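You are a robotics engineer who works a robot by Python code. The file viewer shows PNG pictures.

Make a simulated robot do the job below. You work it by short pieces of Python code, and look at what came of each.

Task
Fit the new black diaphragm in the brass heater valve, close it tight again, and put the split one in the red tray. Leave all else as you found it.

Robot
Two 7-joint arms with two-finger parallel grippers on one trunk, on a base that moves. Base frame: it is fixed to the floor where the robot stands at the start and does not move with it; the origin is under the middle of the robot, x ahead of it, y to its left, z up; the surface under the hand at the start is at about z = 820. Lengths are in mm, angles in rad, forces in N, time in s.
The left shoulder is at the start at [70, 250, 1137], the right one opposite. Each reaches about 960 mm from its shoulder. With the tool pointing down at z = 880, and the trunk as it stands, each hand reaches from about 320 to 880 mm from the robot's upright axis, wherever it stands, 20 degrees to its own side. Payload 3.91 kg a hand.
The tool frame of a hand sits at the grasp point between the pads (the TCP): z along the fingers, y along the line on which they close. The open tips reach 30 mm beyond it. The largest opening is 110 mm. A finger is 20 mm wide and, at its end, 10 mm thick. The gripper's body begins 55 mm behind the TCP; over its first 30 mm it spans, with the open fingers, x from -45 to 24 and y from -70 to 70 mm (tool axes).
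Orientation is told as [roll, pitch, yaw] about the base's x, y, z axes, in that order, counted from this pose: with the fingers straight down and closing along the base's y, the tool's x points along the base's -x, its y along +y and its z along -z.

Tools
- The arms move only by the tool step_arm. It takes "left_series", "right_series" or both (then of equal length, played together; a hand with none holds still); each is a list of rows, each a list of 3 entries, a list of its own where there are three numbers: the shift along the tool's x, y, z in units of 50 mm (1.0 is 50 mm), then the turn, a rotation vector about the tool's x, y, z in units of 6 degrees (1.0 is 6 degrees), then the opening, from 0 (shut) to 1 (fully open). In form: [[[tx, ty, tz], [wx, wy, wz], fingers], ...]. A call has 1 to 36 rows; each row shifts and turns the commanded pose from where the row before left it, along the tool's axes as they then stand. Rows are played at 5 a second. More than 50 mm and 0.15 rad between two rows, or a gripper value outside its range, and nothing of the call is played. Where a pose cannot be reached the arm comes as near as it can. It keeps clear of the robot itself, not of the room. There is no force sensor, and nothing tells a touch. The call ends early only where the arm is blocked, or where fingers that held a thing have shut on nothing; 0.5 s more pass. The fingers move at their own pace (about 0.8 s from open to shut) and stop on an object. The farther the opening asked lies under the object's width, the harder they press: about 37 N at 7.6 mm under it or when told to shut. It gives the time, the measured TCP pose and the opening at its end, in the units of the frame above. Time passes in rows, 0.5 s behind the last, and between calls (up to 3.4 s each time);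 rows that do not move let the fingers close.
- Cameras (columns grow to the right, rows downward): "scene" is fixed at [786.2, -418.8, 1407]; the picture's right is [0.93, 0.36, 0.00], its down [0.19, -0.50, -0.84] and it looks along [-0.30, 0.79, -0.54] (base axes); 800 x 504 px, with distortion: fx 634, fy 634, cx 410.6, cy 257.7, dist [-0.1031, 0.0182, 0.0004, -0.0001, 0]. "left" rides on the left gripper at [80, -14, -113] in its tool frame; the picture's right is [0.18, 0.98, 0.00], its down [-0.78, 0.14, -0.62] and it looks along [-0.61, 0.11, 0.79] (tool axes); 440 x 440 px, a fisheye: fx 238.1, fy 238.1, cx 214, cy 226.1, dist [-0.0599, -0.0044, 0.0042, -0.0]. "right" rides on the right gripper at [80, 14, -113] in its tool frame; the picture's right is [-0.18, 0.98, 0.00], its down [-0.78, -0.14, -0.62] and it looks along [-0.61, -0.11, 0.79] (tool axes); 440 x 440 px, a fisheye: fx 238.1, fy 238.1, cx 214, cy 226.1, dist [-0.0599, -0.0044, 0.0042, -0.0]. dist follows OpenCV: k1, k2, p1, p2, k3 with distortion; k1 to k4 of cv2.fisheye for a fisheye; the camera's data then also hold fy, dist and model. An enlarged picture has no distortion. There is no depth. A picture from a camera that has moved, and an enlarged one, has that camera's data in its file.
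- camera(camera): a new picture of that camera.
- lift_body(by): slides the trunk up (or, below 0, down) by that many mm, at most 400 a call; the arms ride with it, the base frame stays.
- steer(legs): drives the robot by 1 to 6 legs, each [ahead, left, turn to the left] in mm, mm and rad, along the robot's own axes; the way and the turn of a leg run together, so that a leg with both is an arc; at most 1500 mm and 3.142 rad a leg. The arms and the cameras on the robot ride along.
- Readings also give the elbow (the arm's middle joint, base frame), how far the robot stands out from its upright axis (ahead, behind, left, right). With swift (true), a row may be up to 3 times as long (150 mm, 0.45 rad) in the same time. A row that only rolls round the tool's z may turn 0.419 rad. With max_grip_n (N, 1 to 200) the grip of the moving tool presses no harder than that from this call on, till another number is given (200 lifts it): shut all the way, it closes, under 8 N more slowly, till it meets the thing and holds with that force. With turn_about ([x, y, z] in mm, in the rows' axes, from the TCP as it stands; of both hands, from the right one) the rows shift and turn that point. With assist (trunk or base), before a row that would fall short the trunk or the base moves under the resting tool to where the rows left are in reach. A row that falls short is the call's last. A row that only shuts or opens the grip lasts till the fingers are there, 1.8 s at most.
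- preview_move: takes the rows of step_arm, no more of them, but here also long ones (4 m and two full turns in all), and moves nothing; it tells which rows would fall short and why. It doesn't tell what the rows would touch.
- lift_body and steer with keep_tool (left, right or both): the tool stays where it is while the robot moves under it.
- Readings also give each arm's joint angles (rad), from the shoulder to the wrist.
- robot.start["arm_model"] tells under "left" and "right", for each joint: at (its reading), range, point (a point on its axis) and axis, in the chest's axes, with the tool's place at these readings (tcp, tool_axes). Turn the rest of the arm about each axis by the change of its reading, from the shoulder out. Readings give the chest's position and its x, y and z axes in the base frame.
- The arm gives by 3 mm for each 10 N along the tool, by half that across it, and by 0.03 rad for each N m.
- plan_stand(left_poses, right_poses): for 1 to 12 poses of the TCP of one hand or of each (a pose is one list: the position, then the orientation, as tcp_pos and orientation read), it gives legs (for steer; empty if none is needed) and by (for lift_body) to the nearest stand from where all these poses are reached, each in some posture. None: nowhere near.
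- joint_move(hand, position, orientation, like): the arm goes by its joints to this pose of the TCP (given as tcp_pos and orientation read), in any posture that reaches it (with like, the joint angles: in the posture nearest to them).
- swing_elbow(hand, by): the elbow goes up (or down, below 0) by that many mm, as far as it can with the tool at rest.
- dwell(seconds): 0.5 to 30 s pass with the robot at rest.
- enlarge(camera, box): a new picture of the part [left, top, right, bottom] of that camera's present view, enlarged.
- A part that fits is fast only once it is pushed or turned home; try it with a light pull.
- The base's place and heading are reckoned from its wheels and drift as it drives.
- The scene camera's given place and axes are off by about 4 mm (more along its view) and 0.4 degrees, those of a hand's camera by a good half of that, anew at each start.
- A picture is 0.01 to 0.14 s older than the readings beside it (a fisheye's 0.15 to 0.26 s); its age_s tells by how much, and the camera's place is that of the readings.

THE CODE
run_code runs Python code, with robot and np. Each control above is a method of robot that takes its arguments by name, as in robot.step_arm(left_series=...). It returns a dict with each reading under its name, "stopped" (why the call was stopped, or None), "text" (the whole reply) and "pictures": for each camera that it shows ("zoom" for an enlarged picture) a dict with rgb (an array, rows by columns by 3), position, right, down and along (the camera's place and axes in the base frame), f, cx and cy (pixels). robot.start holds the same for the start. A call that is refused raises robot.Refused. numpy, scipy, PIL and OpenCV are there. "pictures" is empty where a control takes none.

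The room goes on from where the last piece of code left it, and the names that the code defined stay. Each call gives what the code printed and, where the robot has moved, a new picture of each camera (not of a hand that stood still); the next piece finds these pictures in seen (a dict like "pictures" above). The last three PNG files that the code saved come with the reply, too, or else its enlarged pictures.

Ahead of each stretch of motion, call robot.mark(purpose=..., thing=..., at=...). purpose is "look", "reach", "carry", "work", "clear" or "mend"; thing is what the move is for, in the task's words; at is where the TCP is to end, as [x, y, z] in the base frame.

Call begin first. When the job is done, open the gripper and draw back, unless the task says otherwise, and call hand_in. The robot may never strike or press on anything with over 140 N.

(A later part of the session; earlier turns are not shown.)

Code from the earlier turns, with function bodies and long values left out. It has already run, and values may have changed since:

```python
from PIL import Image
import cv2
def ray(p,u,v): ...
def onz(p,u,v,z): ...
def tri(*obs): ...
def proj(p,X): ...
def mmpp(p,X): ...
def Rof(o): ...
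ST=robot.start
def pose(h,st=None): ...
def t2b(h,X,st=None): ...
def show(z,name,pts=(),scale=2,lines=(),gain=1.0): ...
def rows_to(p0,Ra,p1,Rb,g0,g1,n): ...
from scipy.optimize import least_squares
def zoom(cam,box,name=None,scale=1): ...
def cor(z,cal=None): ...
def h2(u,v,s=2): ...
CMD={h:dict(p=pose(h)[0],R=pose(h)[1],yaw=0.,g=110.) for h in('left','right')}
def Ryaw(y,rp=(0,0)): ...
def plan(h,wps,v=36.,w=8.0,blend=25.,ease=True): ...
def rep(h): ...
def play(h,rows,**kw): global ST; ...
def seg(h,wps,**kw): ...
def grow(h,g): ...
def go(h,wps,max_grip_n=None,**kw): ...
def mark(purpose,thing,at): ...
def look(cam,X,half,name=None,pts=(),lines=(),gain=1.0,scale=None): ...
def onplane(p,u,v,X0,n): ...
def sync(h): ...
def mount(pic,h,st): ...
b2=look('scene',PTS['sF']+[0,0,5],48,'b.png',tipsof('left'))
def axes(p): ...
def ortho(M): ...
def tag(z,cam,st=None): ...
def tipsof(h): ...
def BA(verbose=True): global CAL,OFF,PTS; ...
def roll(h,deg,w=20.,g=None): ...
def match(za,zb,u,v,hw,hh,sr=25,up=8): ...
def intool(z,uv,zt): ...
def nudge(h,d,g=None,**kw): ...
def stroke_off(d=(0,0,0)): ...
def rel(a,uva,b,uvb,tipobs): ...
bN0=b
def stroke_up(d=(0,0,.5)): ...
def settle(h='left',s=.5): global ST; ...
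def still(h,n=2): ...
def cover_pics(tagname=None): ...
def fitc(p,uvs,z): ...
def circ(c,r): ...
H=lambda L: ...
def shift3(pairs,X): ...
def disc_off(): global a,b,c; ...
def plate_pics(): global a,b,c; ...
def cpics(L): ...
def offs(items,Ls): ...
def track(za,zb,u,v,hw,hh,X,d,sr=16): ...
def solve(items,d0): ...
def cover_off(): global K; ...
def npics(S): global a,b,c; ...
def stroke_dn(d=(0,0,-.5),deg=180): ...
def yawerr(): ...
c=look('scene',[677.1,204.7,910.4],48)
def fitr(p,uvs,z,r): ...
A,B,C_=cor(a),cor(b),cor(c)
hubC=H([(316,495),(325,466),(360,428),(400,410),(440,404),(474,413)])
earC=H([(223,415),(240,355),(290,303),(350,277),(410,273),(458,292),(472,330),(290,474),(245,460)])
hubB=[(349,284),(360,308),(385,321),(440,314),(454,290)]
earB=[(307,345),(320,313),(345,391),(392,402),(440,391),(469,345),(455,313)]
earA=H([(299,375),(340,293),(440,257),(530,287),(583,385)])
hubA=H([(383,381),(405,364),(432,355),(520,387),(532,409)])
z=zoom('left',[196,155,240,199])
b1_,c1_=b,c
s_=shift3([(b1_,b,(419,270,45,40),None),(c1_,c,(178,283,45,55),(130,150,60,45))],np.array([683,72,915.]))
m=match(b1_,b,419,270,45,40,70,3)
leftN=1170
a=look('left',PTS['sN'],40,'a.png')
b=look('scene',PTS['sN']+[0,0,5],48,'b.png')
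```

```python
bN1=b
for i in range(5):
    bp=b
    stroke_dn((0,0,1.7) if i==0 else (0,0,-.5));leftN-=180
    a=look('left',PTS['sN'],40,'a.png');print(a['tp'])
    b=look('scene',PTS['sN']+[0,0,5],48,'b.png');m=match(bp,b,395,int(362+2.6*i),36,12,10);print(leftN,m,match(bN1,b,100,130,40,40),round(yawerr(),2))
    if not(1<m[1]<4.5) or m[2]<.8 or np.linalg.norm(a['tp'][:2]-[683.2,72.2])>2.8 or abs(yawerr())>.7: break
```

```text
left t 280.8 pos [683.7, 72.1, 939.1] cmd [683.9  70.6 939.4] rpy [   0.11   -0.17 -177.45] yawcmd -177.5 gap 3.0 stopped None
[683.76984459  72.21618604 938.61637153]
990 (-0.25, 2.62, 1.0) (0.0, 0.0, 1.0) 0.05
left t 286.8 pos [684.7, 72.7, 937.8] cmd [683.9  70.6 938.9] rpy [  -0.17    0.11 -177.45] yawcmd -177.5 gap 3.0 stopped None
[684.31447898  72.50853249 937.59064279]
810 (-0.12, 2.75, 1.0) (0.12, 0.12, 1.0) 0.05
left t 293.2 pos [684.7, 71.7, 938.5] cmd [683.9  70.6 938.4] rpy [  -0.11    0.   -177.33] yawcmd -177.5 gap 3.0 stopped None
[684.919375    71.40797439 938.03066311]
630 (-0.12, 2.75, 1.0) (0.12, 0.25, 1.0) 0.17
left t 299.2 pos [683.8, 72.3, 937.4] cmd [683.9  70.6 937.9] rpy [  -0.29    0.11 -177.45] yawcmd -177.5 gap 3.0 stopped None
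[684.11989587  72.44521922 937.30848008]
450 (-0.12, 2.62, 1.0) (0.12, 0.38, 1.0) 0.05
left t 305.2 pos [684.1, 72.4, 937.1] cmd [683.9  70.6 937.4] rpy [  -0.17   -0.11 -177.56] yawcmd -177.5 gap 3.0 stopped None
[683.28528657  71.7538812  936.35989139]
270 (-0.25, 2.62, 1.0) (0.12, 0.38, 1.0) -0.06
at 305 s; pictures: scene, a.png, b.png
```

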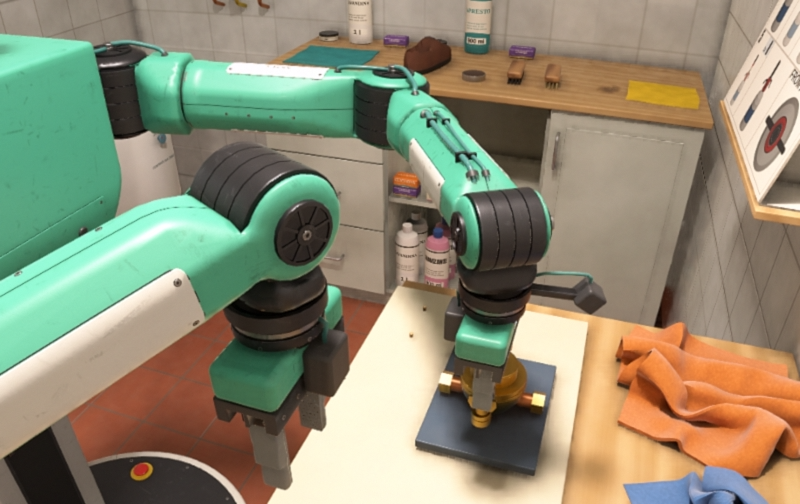

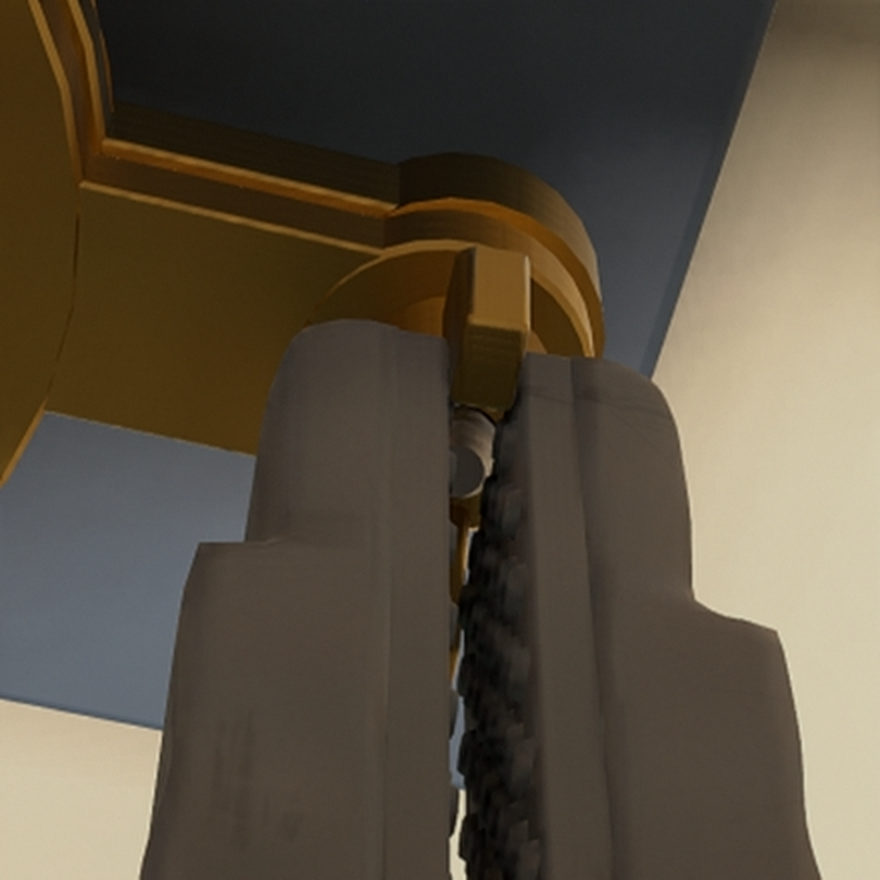

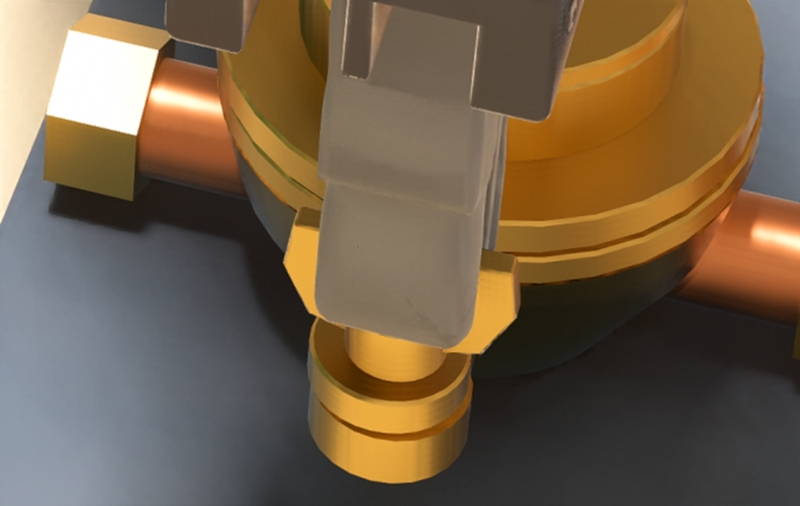

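```python
stroke_dn((-.3,0,-.2));print(yawerr())
assert abs(yawerr())<.5
stroke_dn((-.2,0,0),deg=88)
for i in range(6):
    b=look('scene',PTS['sN']+[0,0,5],48,'b.png');m=match(bN1,b,100,130,40,40);print(m,round(yawerr(),2))
    if ST['left_finger_gap']>4 or abs(yawerr())>1.0 or abs(m[0])>3: break
    play('left',roll('left',-float(np.clip((1.2-yawerr())/.03,6,18)),w=15))
a=look('left',PTS['sN'],40,'a.png');print(a['tp'])
```

```text
left t 311.2 pos [683.4, 72.7, 937.1] cmd [683.6  70.6 937.2] rpy [  -0.29   -0.17 -177.73] yawcmd -177.5 gap 3.0 stopped None
-0.23150804958137883
left t 316.9 pos [684.9, 72.6, 937.1] cmd [683.4  70.6 937.2] rpy [ -0.23   0.11 -85.26] yawcmd -85.5 gap 3.0 stopped None
(0.25, 0.62, 1.0) 0.24
left t 317.9 pos [684.9, 72.6, 937.1] cmd [683.4  70.6 937.2] rpy [   0.      0.   -102.79] yawcmd -103.5 gap 3.1 stopped None
(0.25, 0.5, 1.0) 0.71
left t 318.8 pos [684.9, 72.5, 937.1] cmd [683.4  70.6 937.2] rpy [  -0.17    0.06 -118.72] yawcmd -119.8 gap 3.2 stopped None
(0.25, 0.5, 1.0) 1.07
[684.07038198  72.90347752 937.08122667]
at 319 s; pictures: scene, left, b.png, a.png
```

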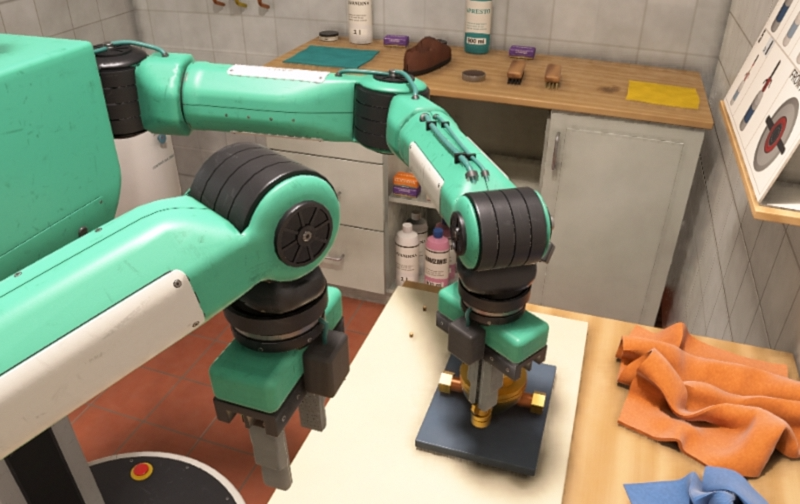

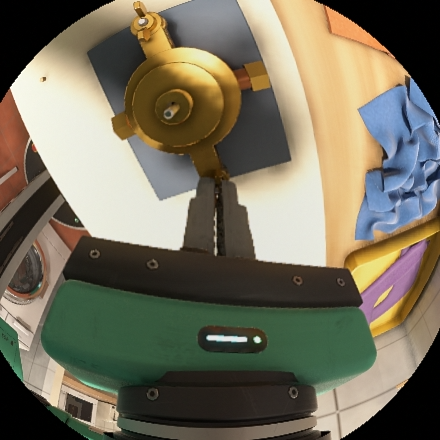

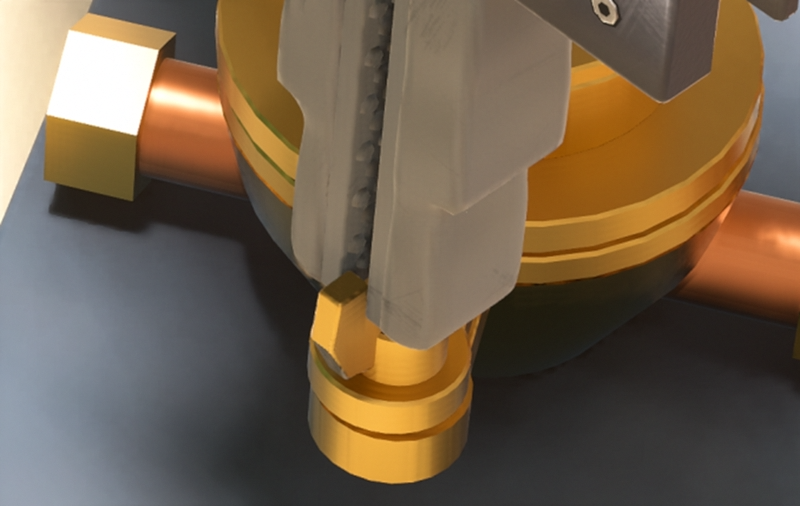

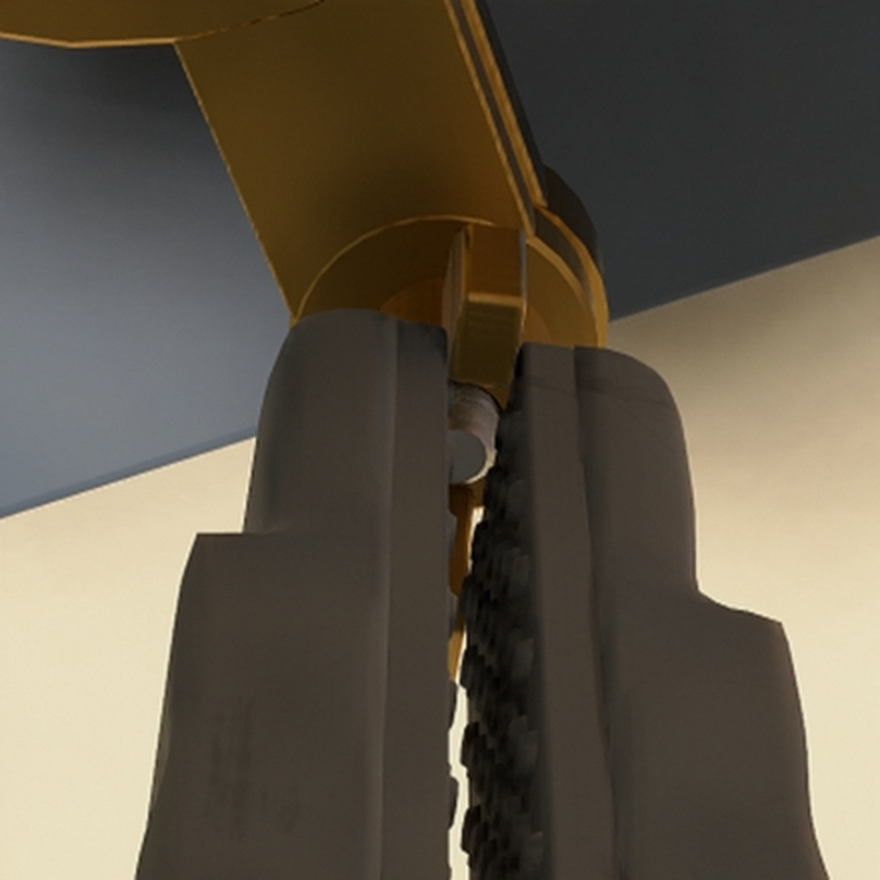

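```python
def edge(z,us,v0,hw=7):
    g=cv2.GaussianBlur(z['rgb'].astype(float).sum(2),(0,0),1.0);out=[]
    for u,v in zip(us,v0):
        v=int(round(v));d_=np.abs(np.gradient(g[v-hw:v+hw+1,u]));k=int(np.clip(d_.argmax(),2,len(d_)-3));w=d_[k-2:k+3]
        out.append(v-hw+k+(w@np.arange(-2,3))/w.sum())
    return np.array(out)
now=look('scene',[683,72,911],48);print(now['cx'],now['cy'],bN0['cx'],bN0['cy'])
us=np.arange(402,432);vh=346+38*np.sqrt(1-((us-394)/53.)**2)
ul=np.arange(350,425);vl=422+59*np.sqrt(1-((ul-387)/80.)**2)
dh=edge(now,us,vh)-edge(bN0,us,vh);dl=edge(now,ul,vl)-edge(bN0,ul,vl)
print(np.median(dh),dh.std(),np.median(dl),dl.std(),'deg lower than at first',(np.median(dh)-np.median(dl))/5.25*360)
```

```text
-182.9 -902.3 -182.9 -902.3
1.988864699892929 0.24603904189924977 1.5809298537271275 0.2537157598681588 deg lower than at first 27.972675165654955
at 319 s; pictures: 667_zoom.png
```

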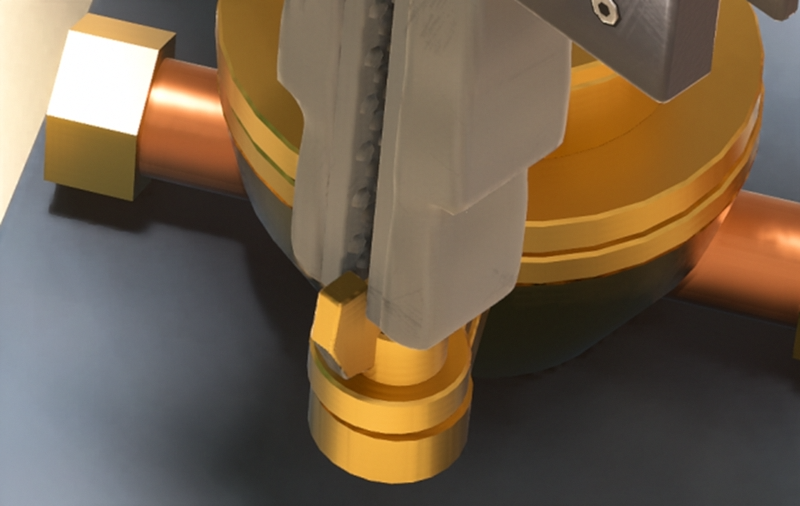

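```python
mark('clear','closed heater valve',[560,250,1060])
play('left',grow('left',26))
p=CMD['left']['p']
play('left',seg('left',[(p+[0,0,75],None,40),([560,250,1060],-70,70)],v=32,blend=20)+still('left',1))
now=look('scene',[677.1,204.7,910.4],48);nn=look('scene',[683,72,911],48)
Image.fromarray(np.vstack([np.hstack([b2['rgb'],now['rgb']]),np.hstack([bN0['rgb'],nn['rgb']])])).save('a.png')
print(now['cx'],now['cy'],b2['cx'],b2['cy'])
print('far hub',match(b2,now,425,352,17,24,6),'lower ear',match(b2,now,455,432,14,14,6),'stud',match(b2,now,405,277,12,6,5))
z=zoom('scene',[420,305,570,455],'b.png');z=zoom('right',[110,85,230,205],'c.png',2)
```

```text
left t 319.3 pos [683.1, 73.7, 937.5] cmd [683.4  70.6 937.2] rpy [   0.17   -0.23 -119.58] yawcmd -119.8 gap 26.4 stopped None
left t 322.9 pos [560.0, 248.9, 1059.9] cmd [ 560.  250. 1060.] rpy [ -0.06   0.23 -70.13] yawcmd -70.0 gap 68.9 stopped None
-378.6 -322.6 -378.6 -322.6
far hub (0.38, -3.38, 0.69) lower ear (6.0, -6.0, 0.6) stud (-0.38, 1.25, 0.78)
at 323 s; pictures: scene, left, a.png, b.png, c.png
```

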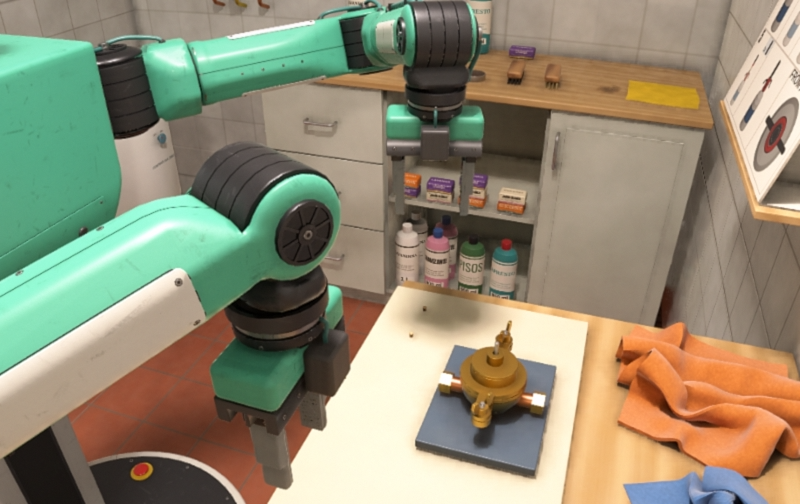

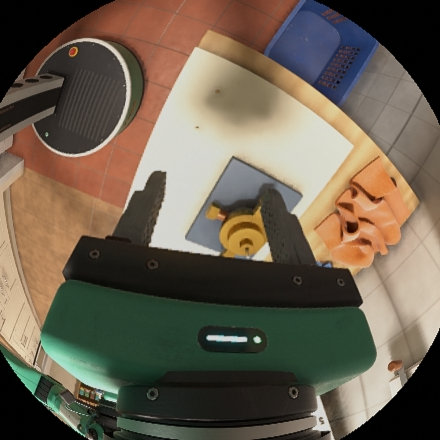

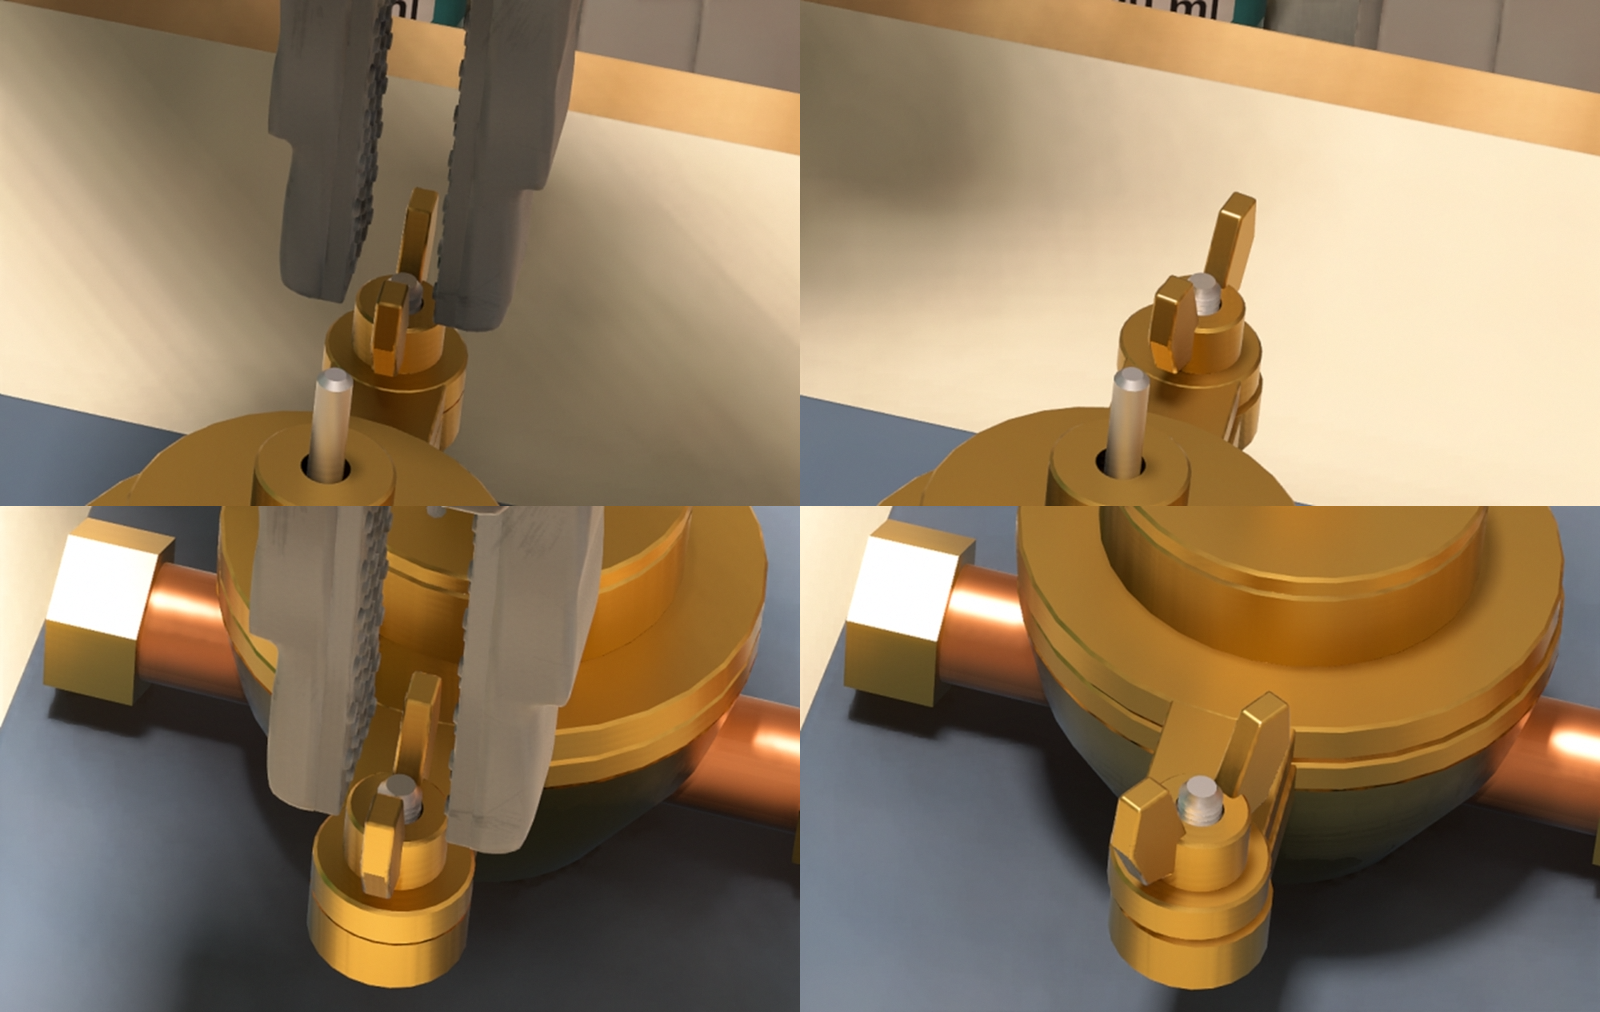

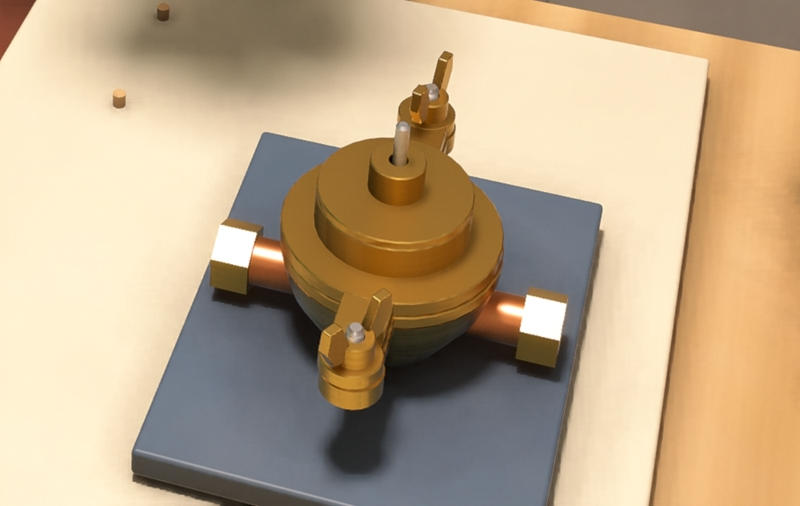

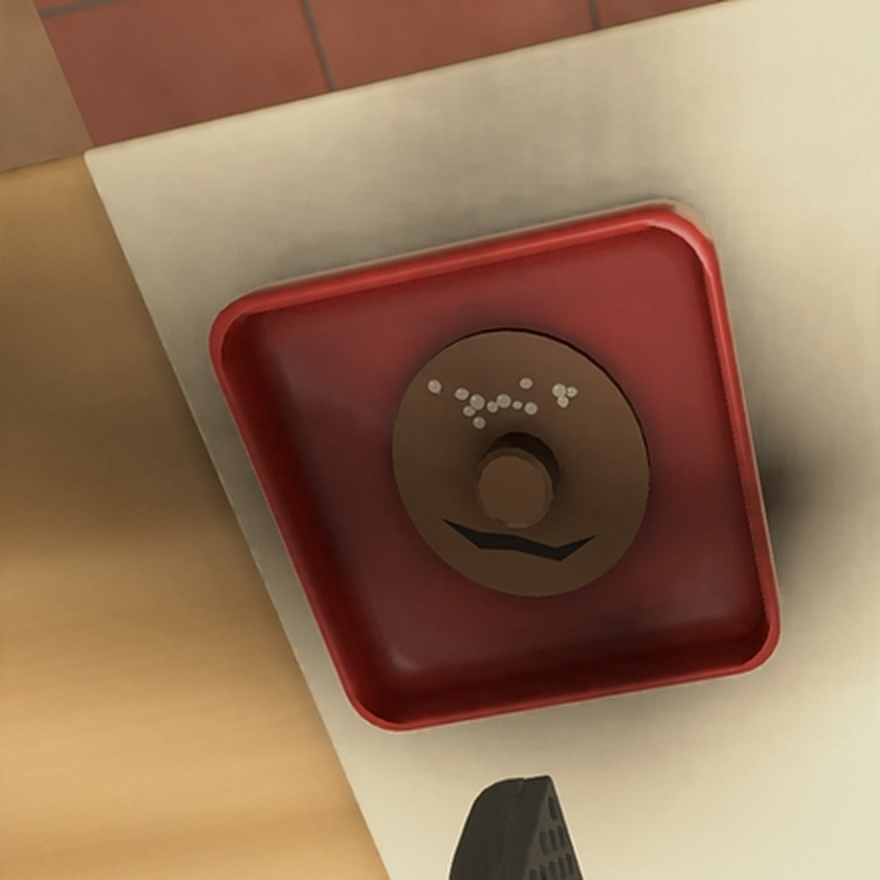

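```python
us=np.arange(408,432);vh=343+31*np.sqrt(1-((us-396)/46.)**2)
ut=np.arange(398,407);vt=np.full(len(ut),272.)
dh=edge(now,us,vh,5)-edge(b2,us,vh,5);dt=edge(now,ut,vt,4)-edge(b2,ut,vt,4)
print(np.median(dh),dh.std(),np.median(dt),dt.std())
Image.fromarray(np.hstack([b2['rgb'][260:400,340:470],now['rgb'][260:400,340:470]])).resize((1560,840),Image.BICUBIC).save('a.png')
```

```text
1.4402951568894196 1.422507221326814 0.03738665021029419 1.0137092742872715
at 323 s; pictures: a.png
```

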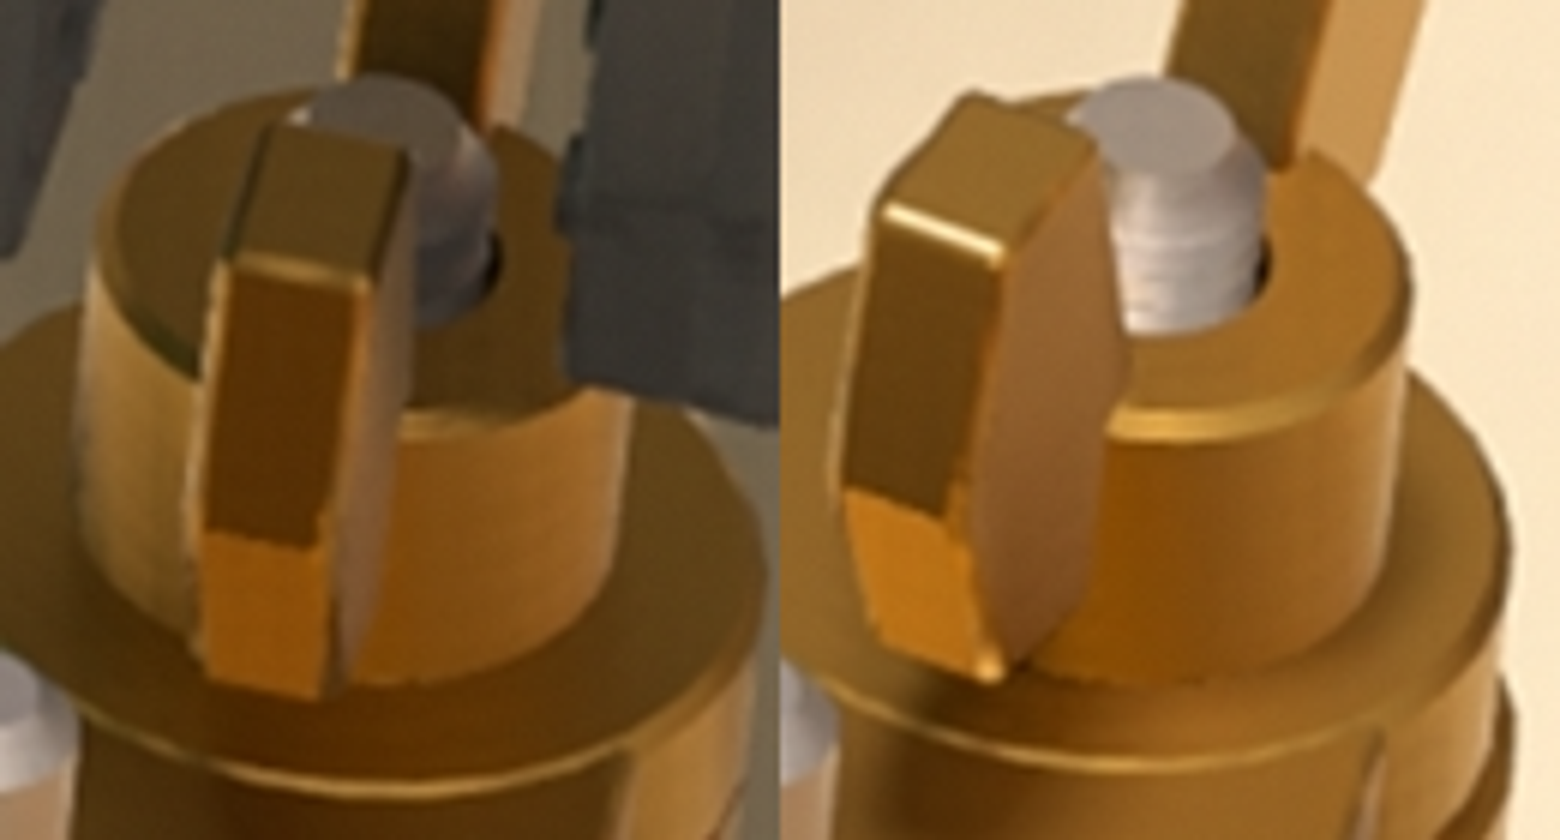

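Request:
hand_in()

```text
Handed in.
```

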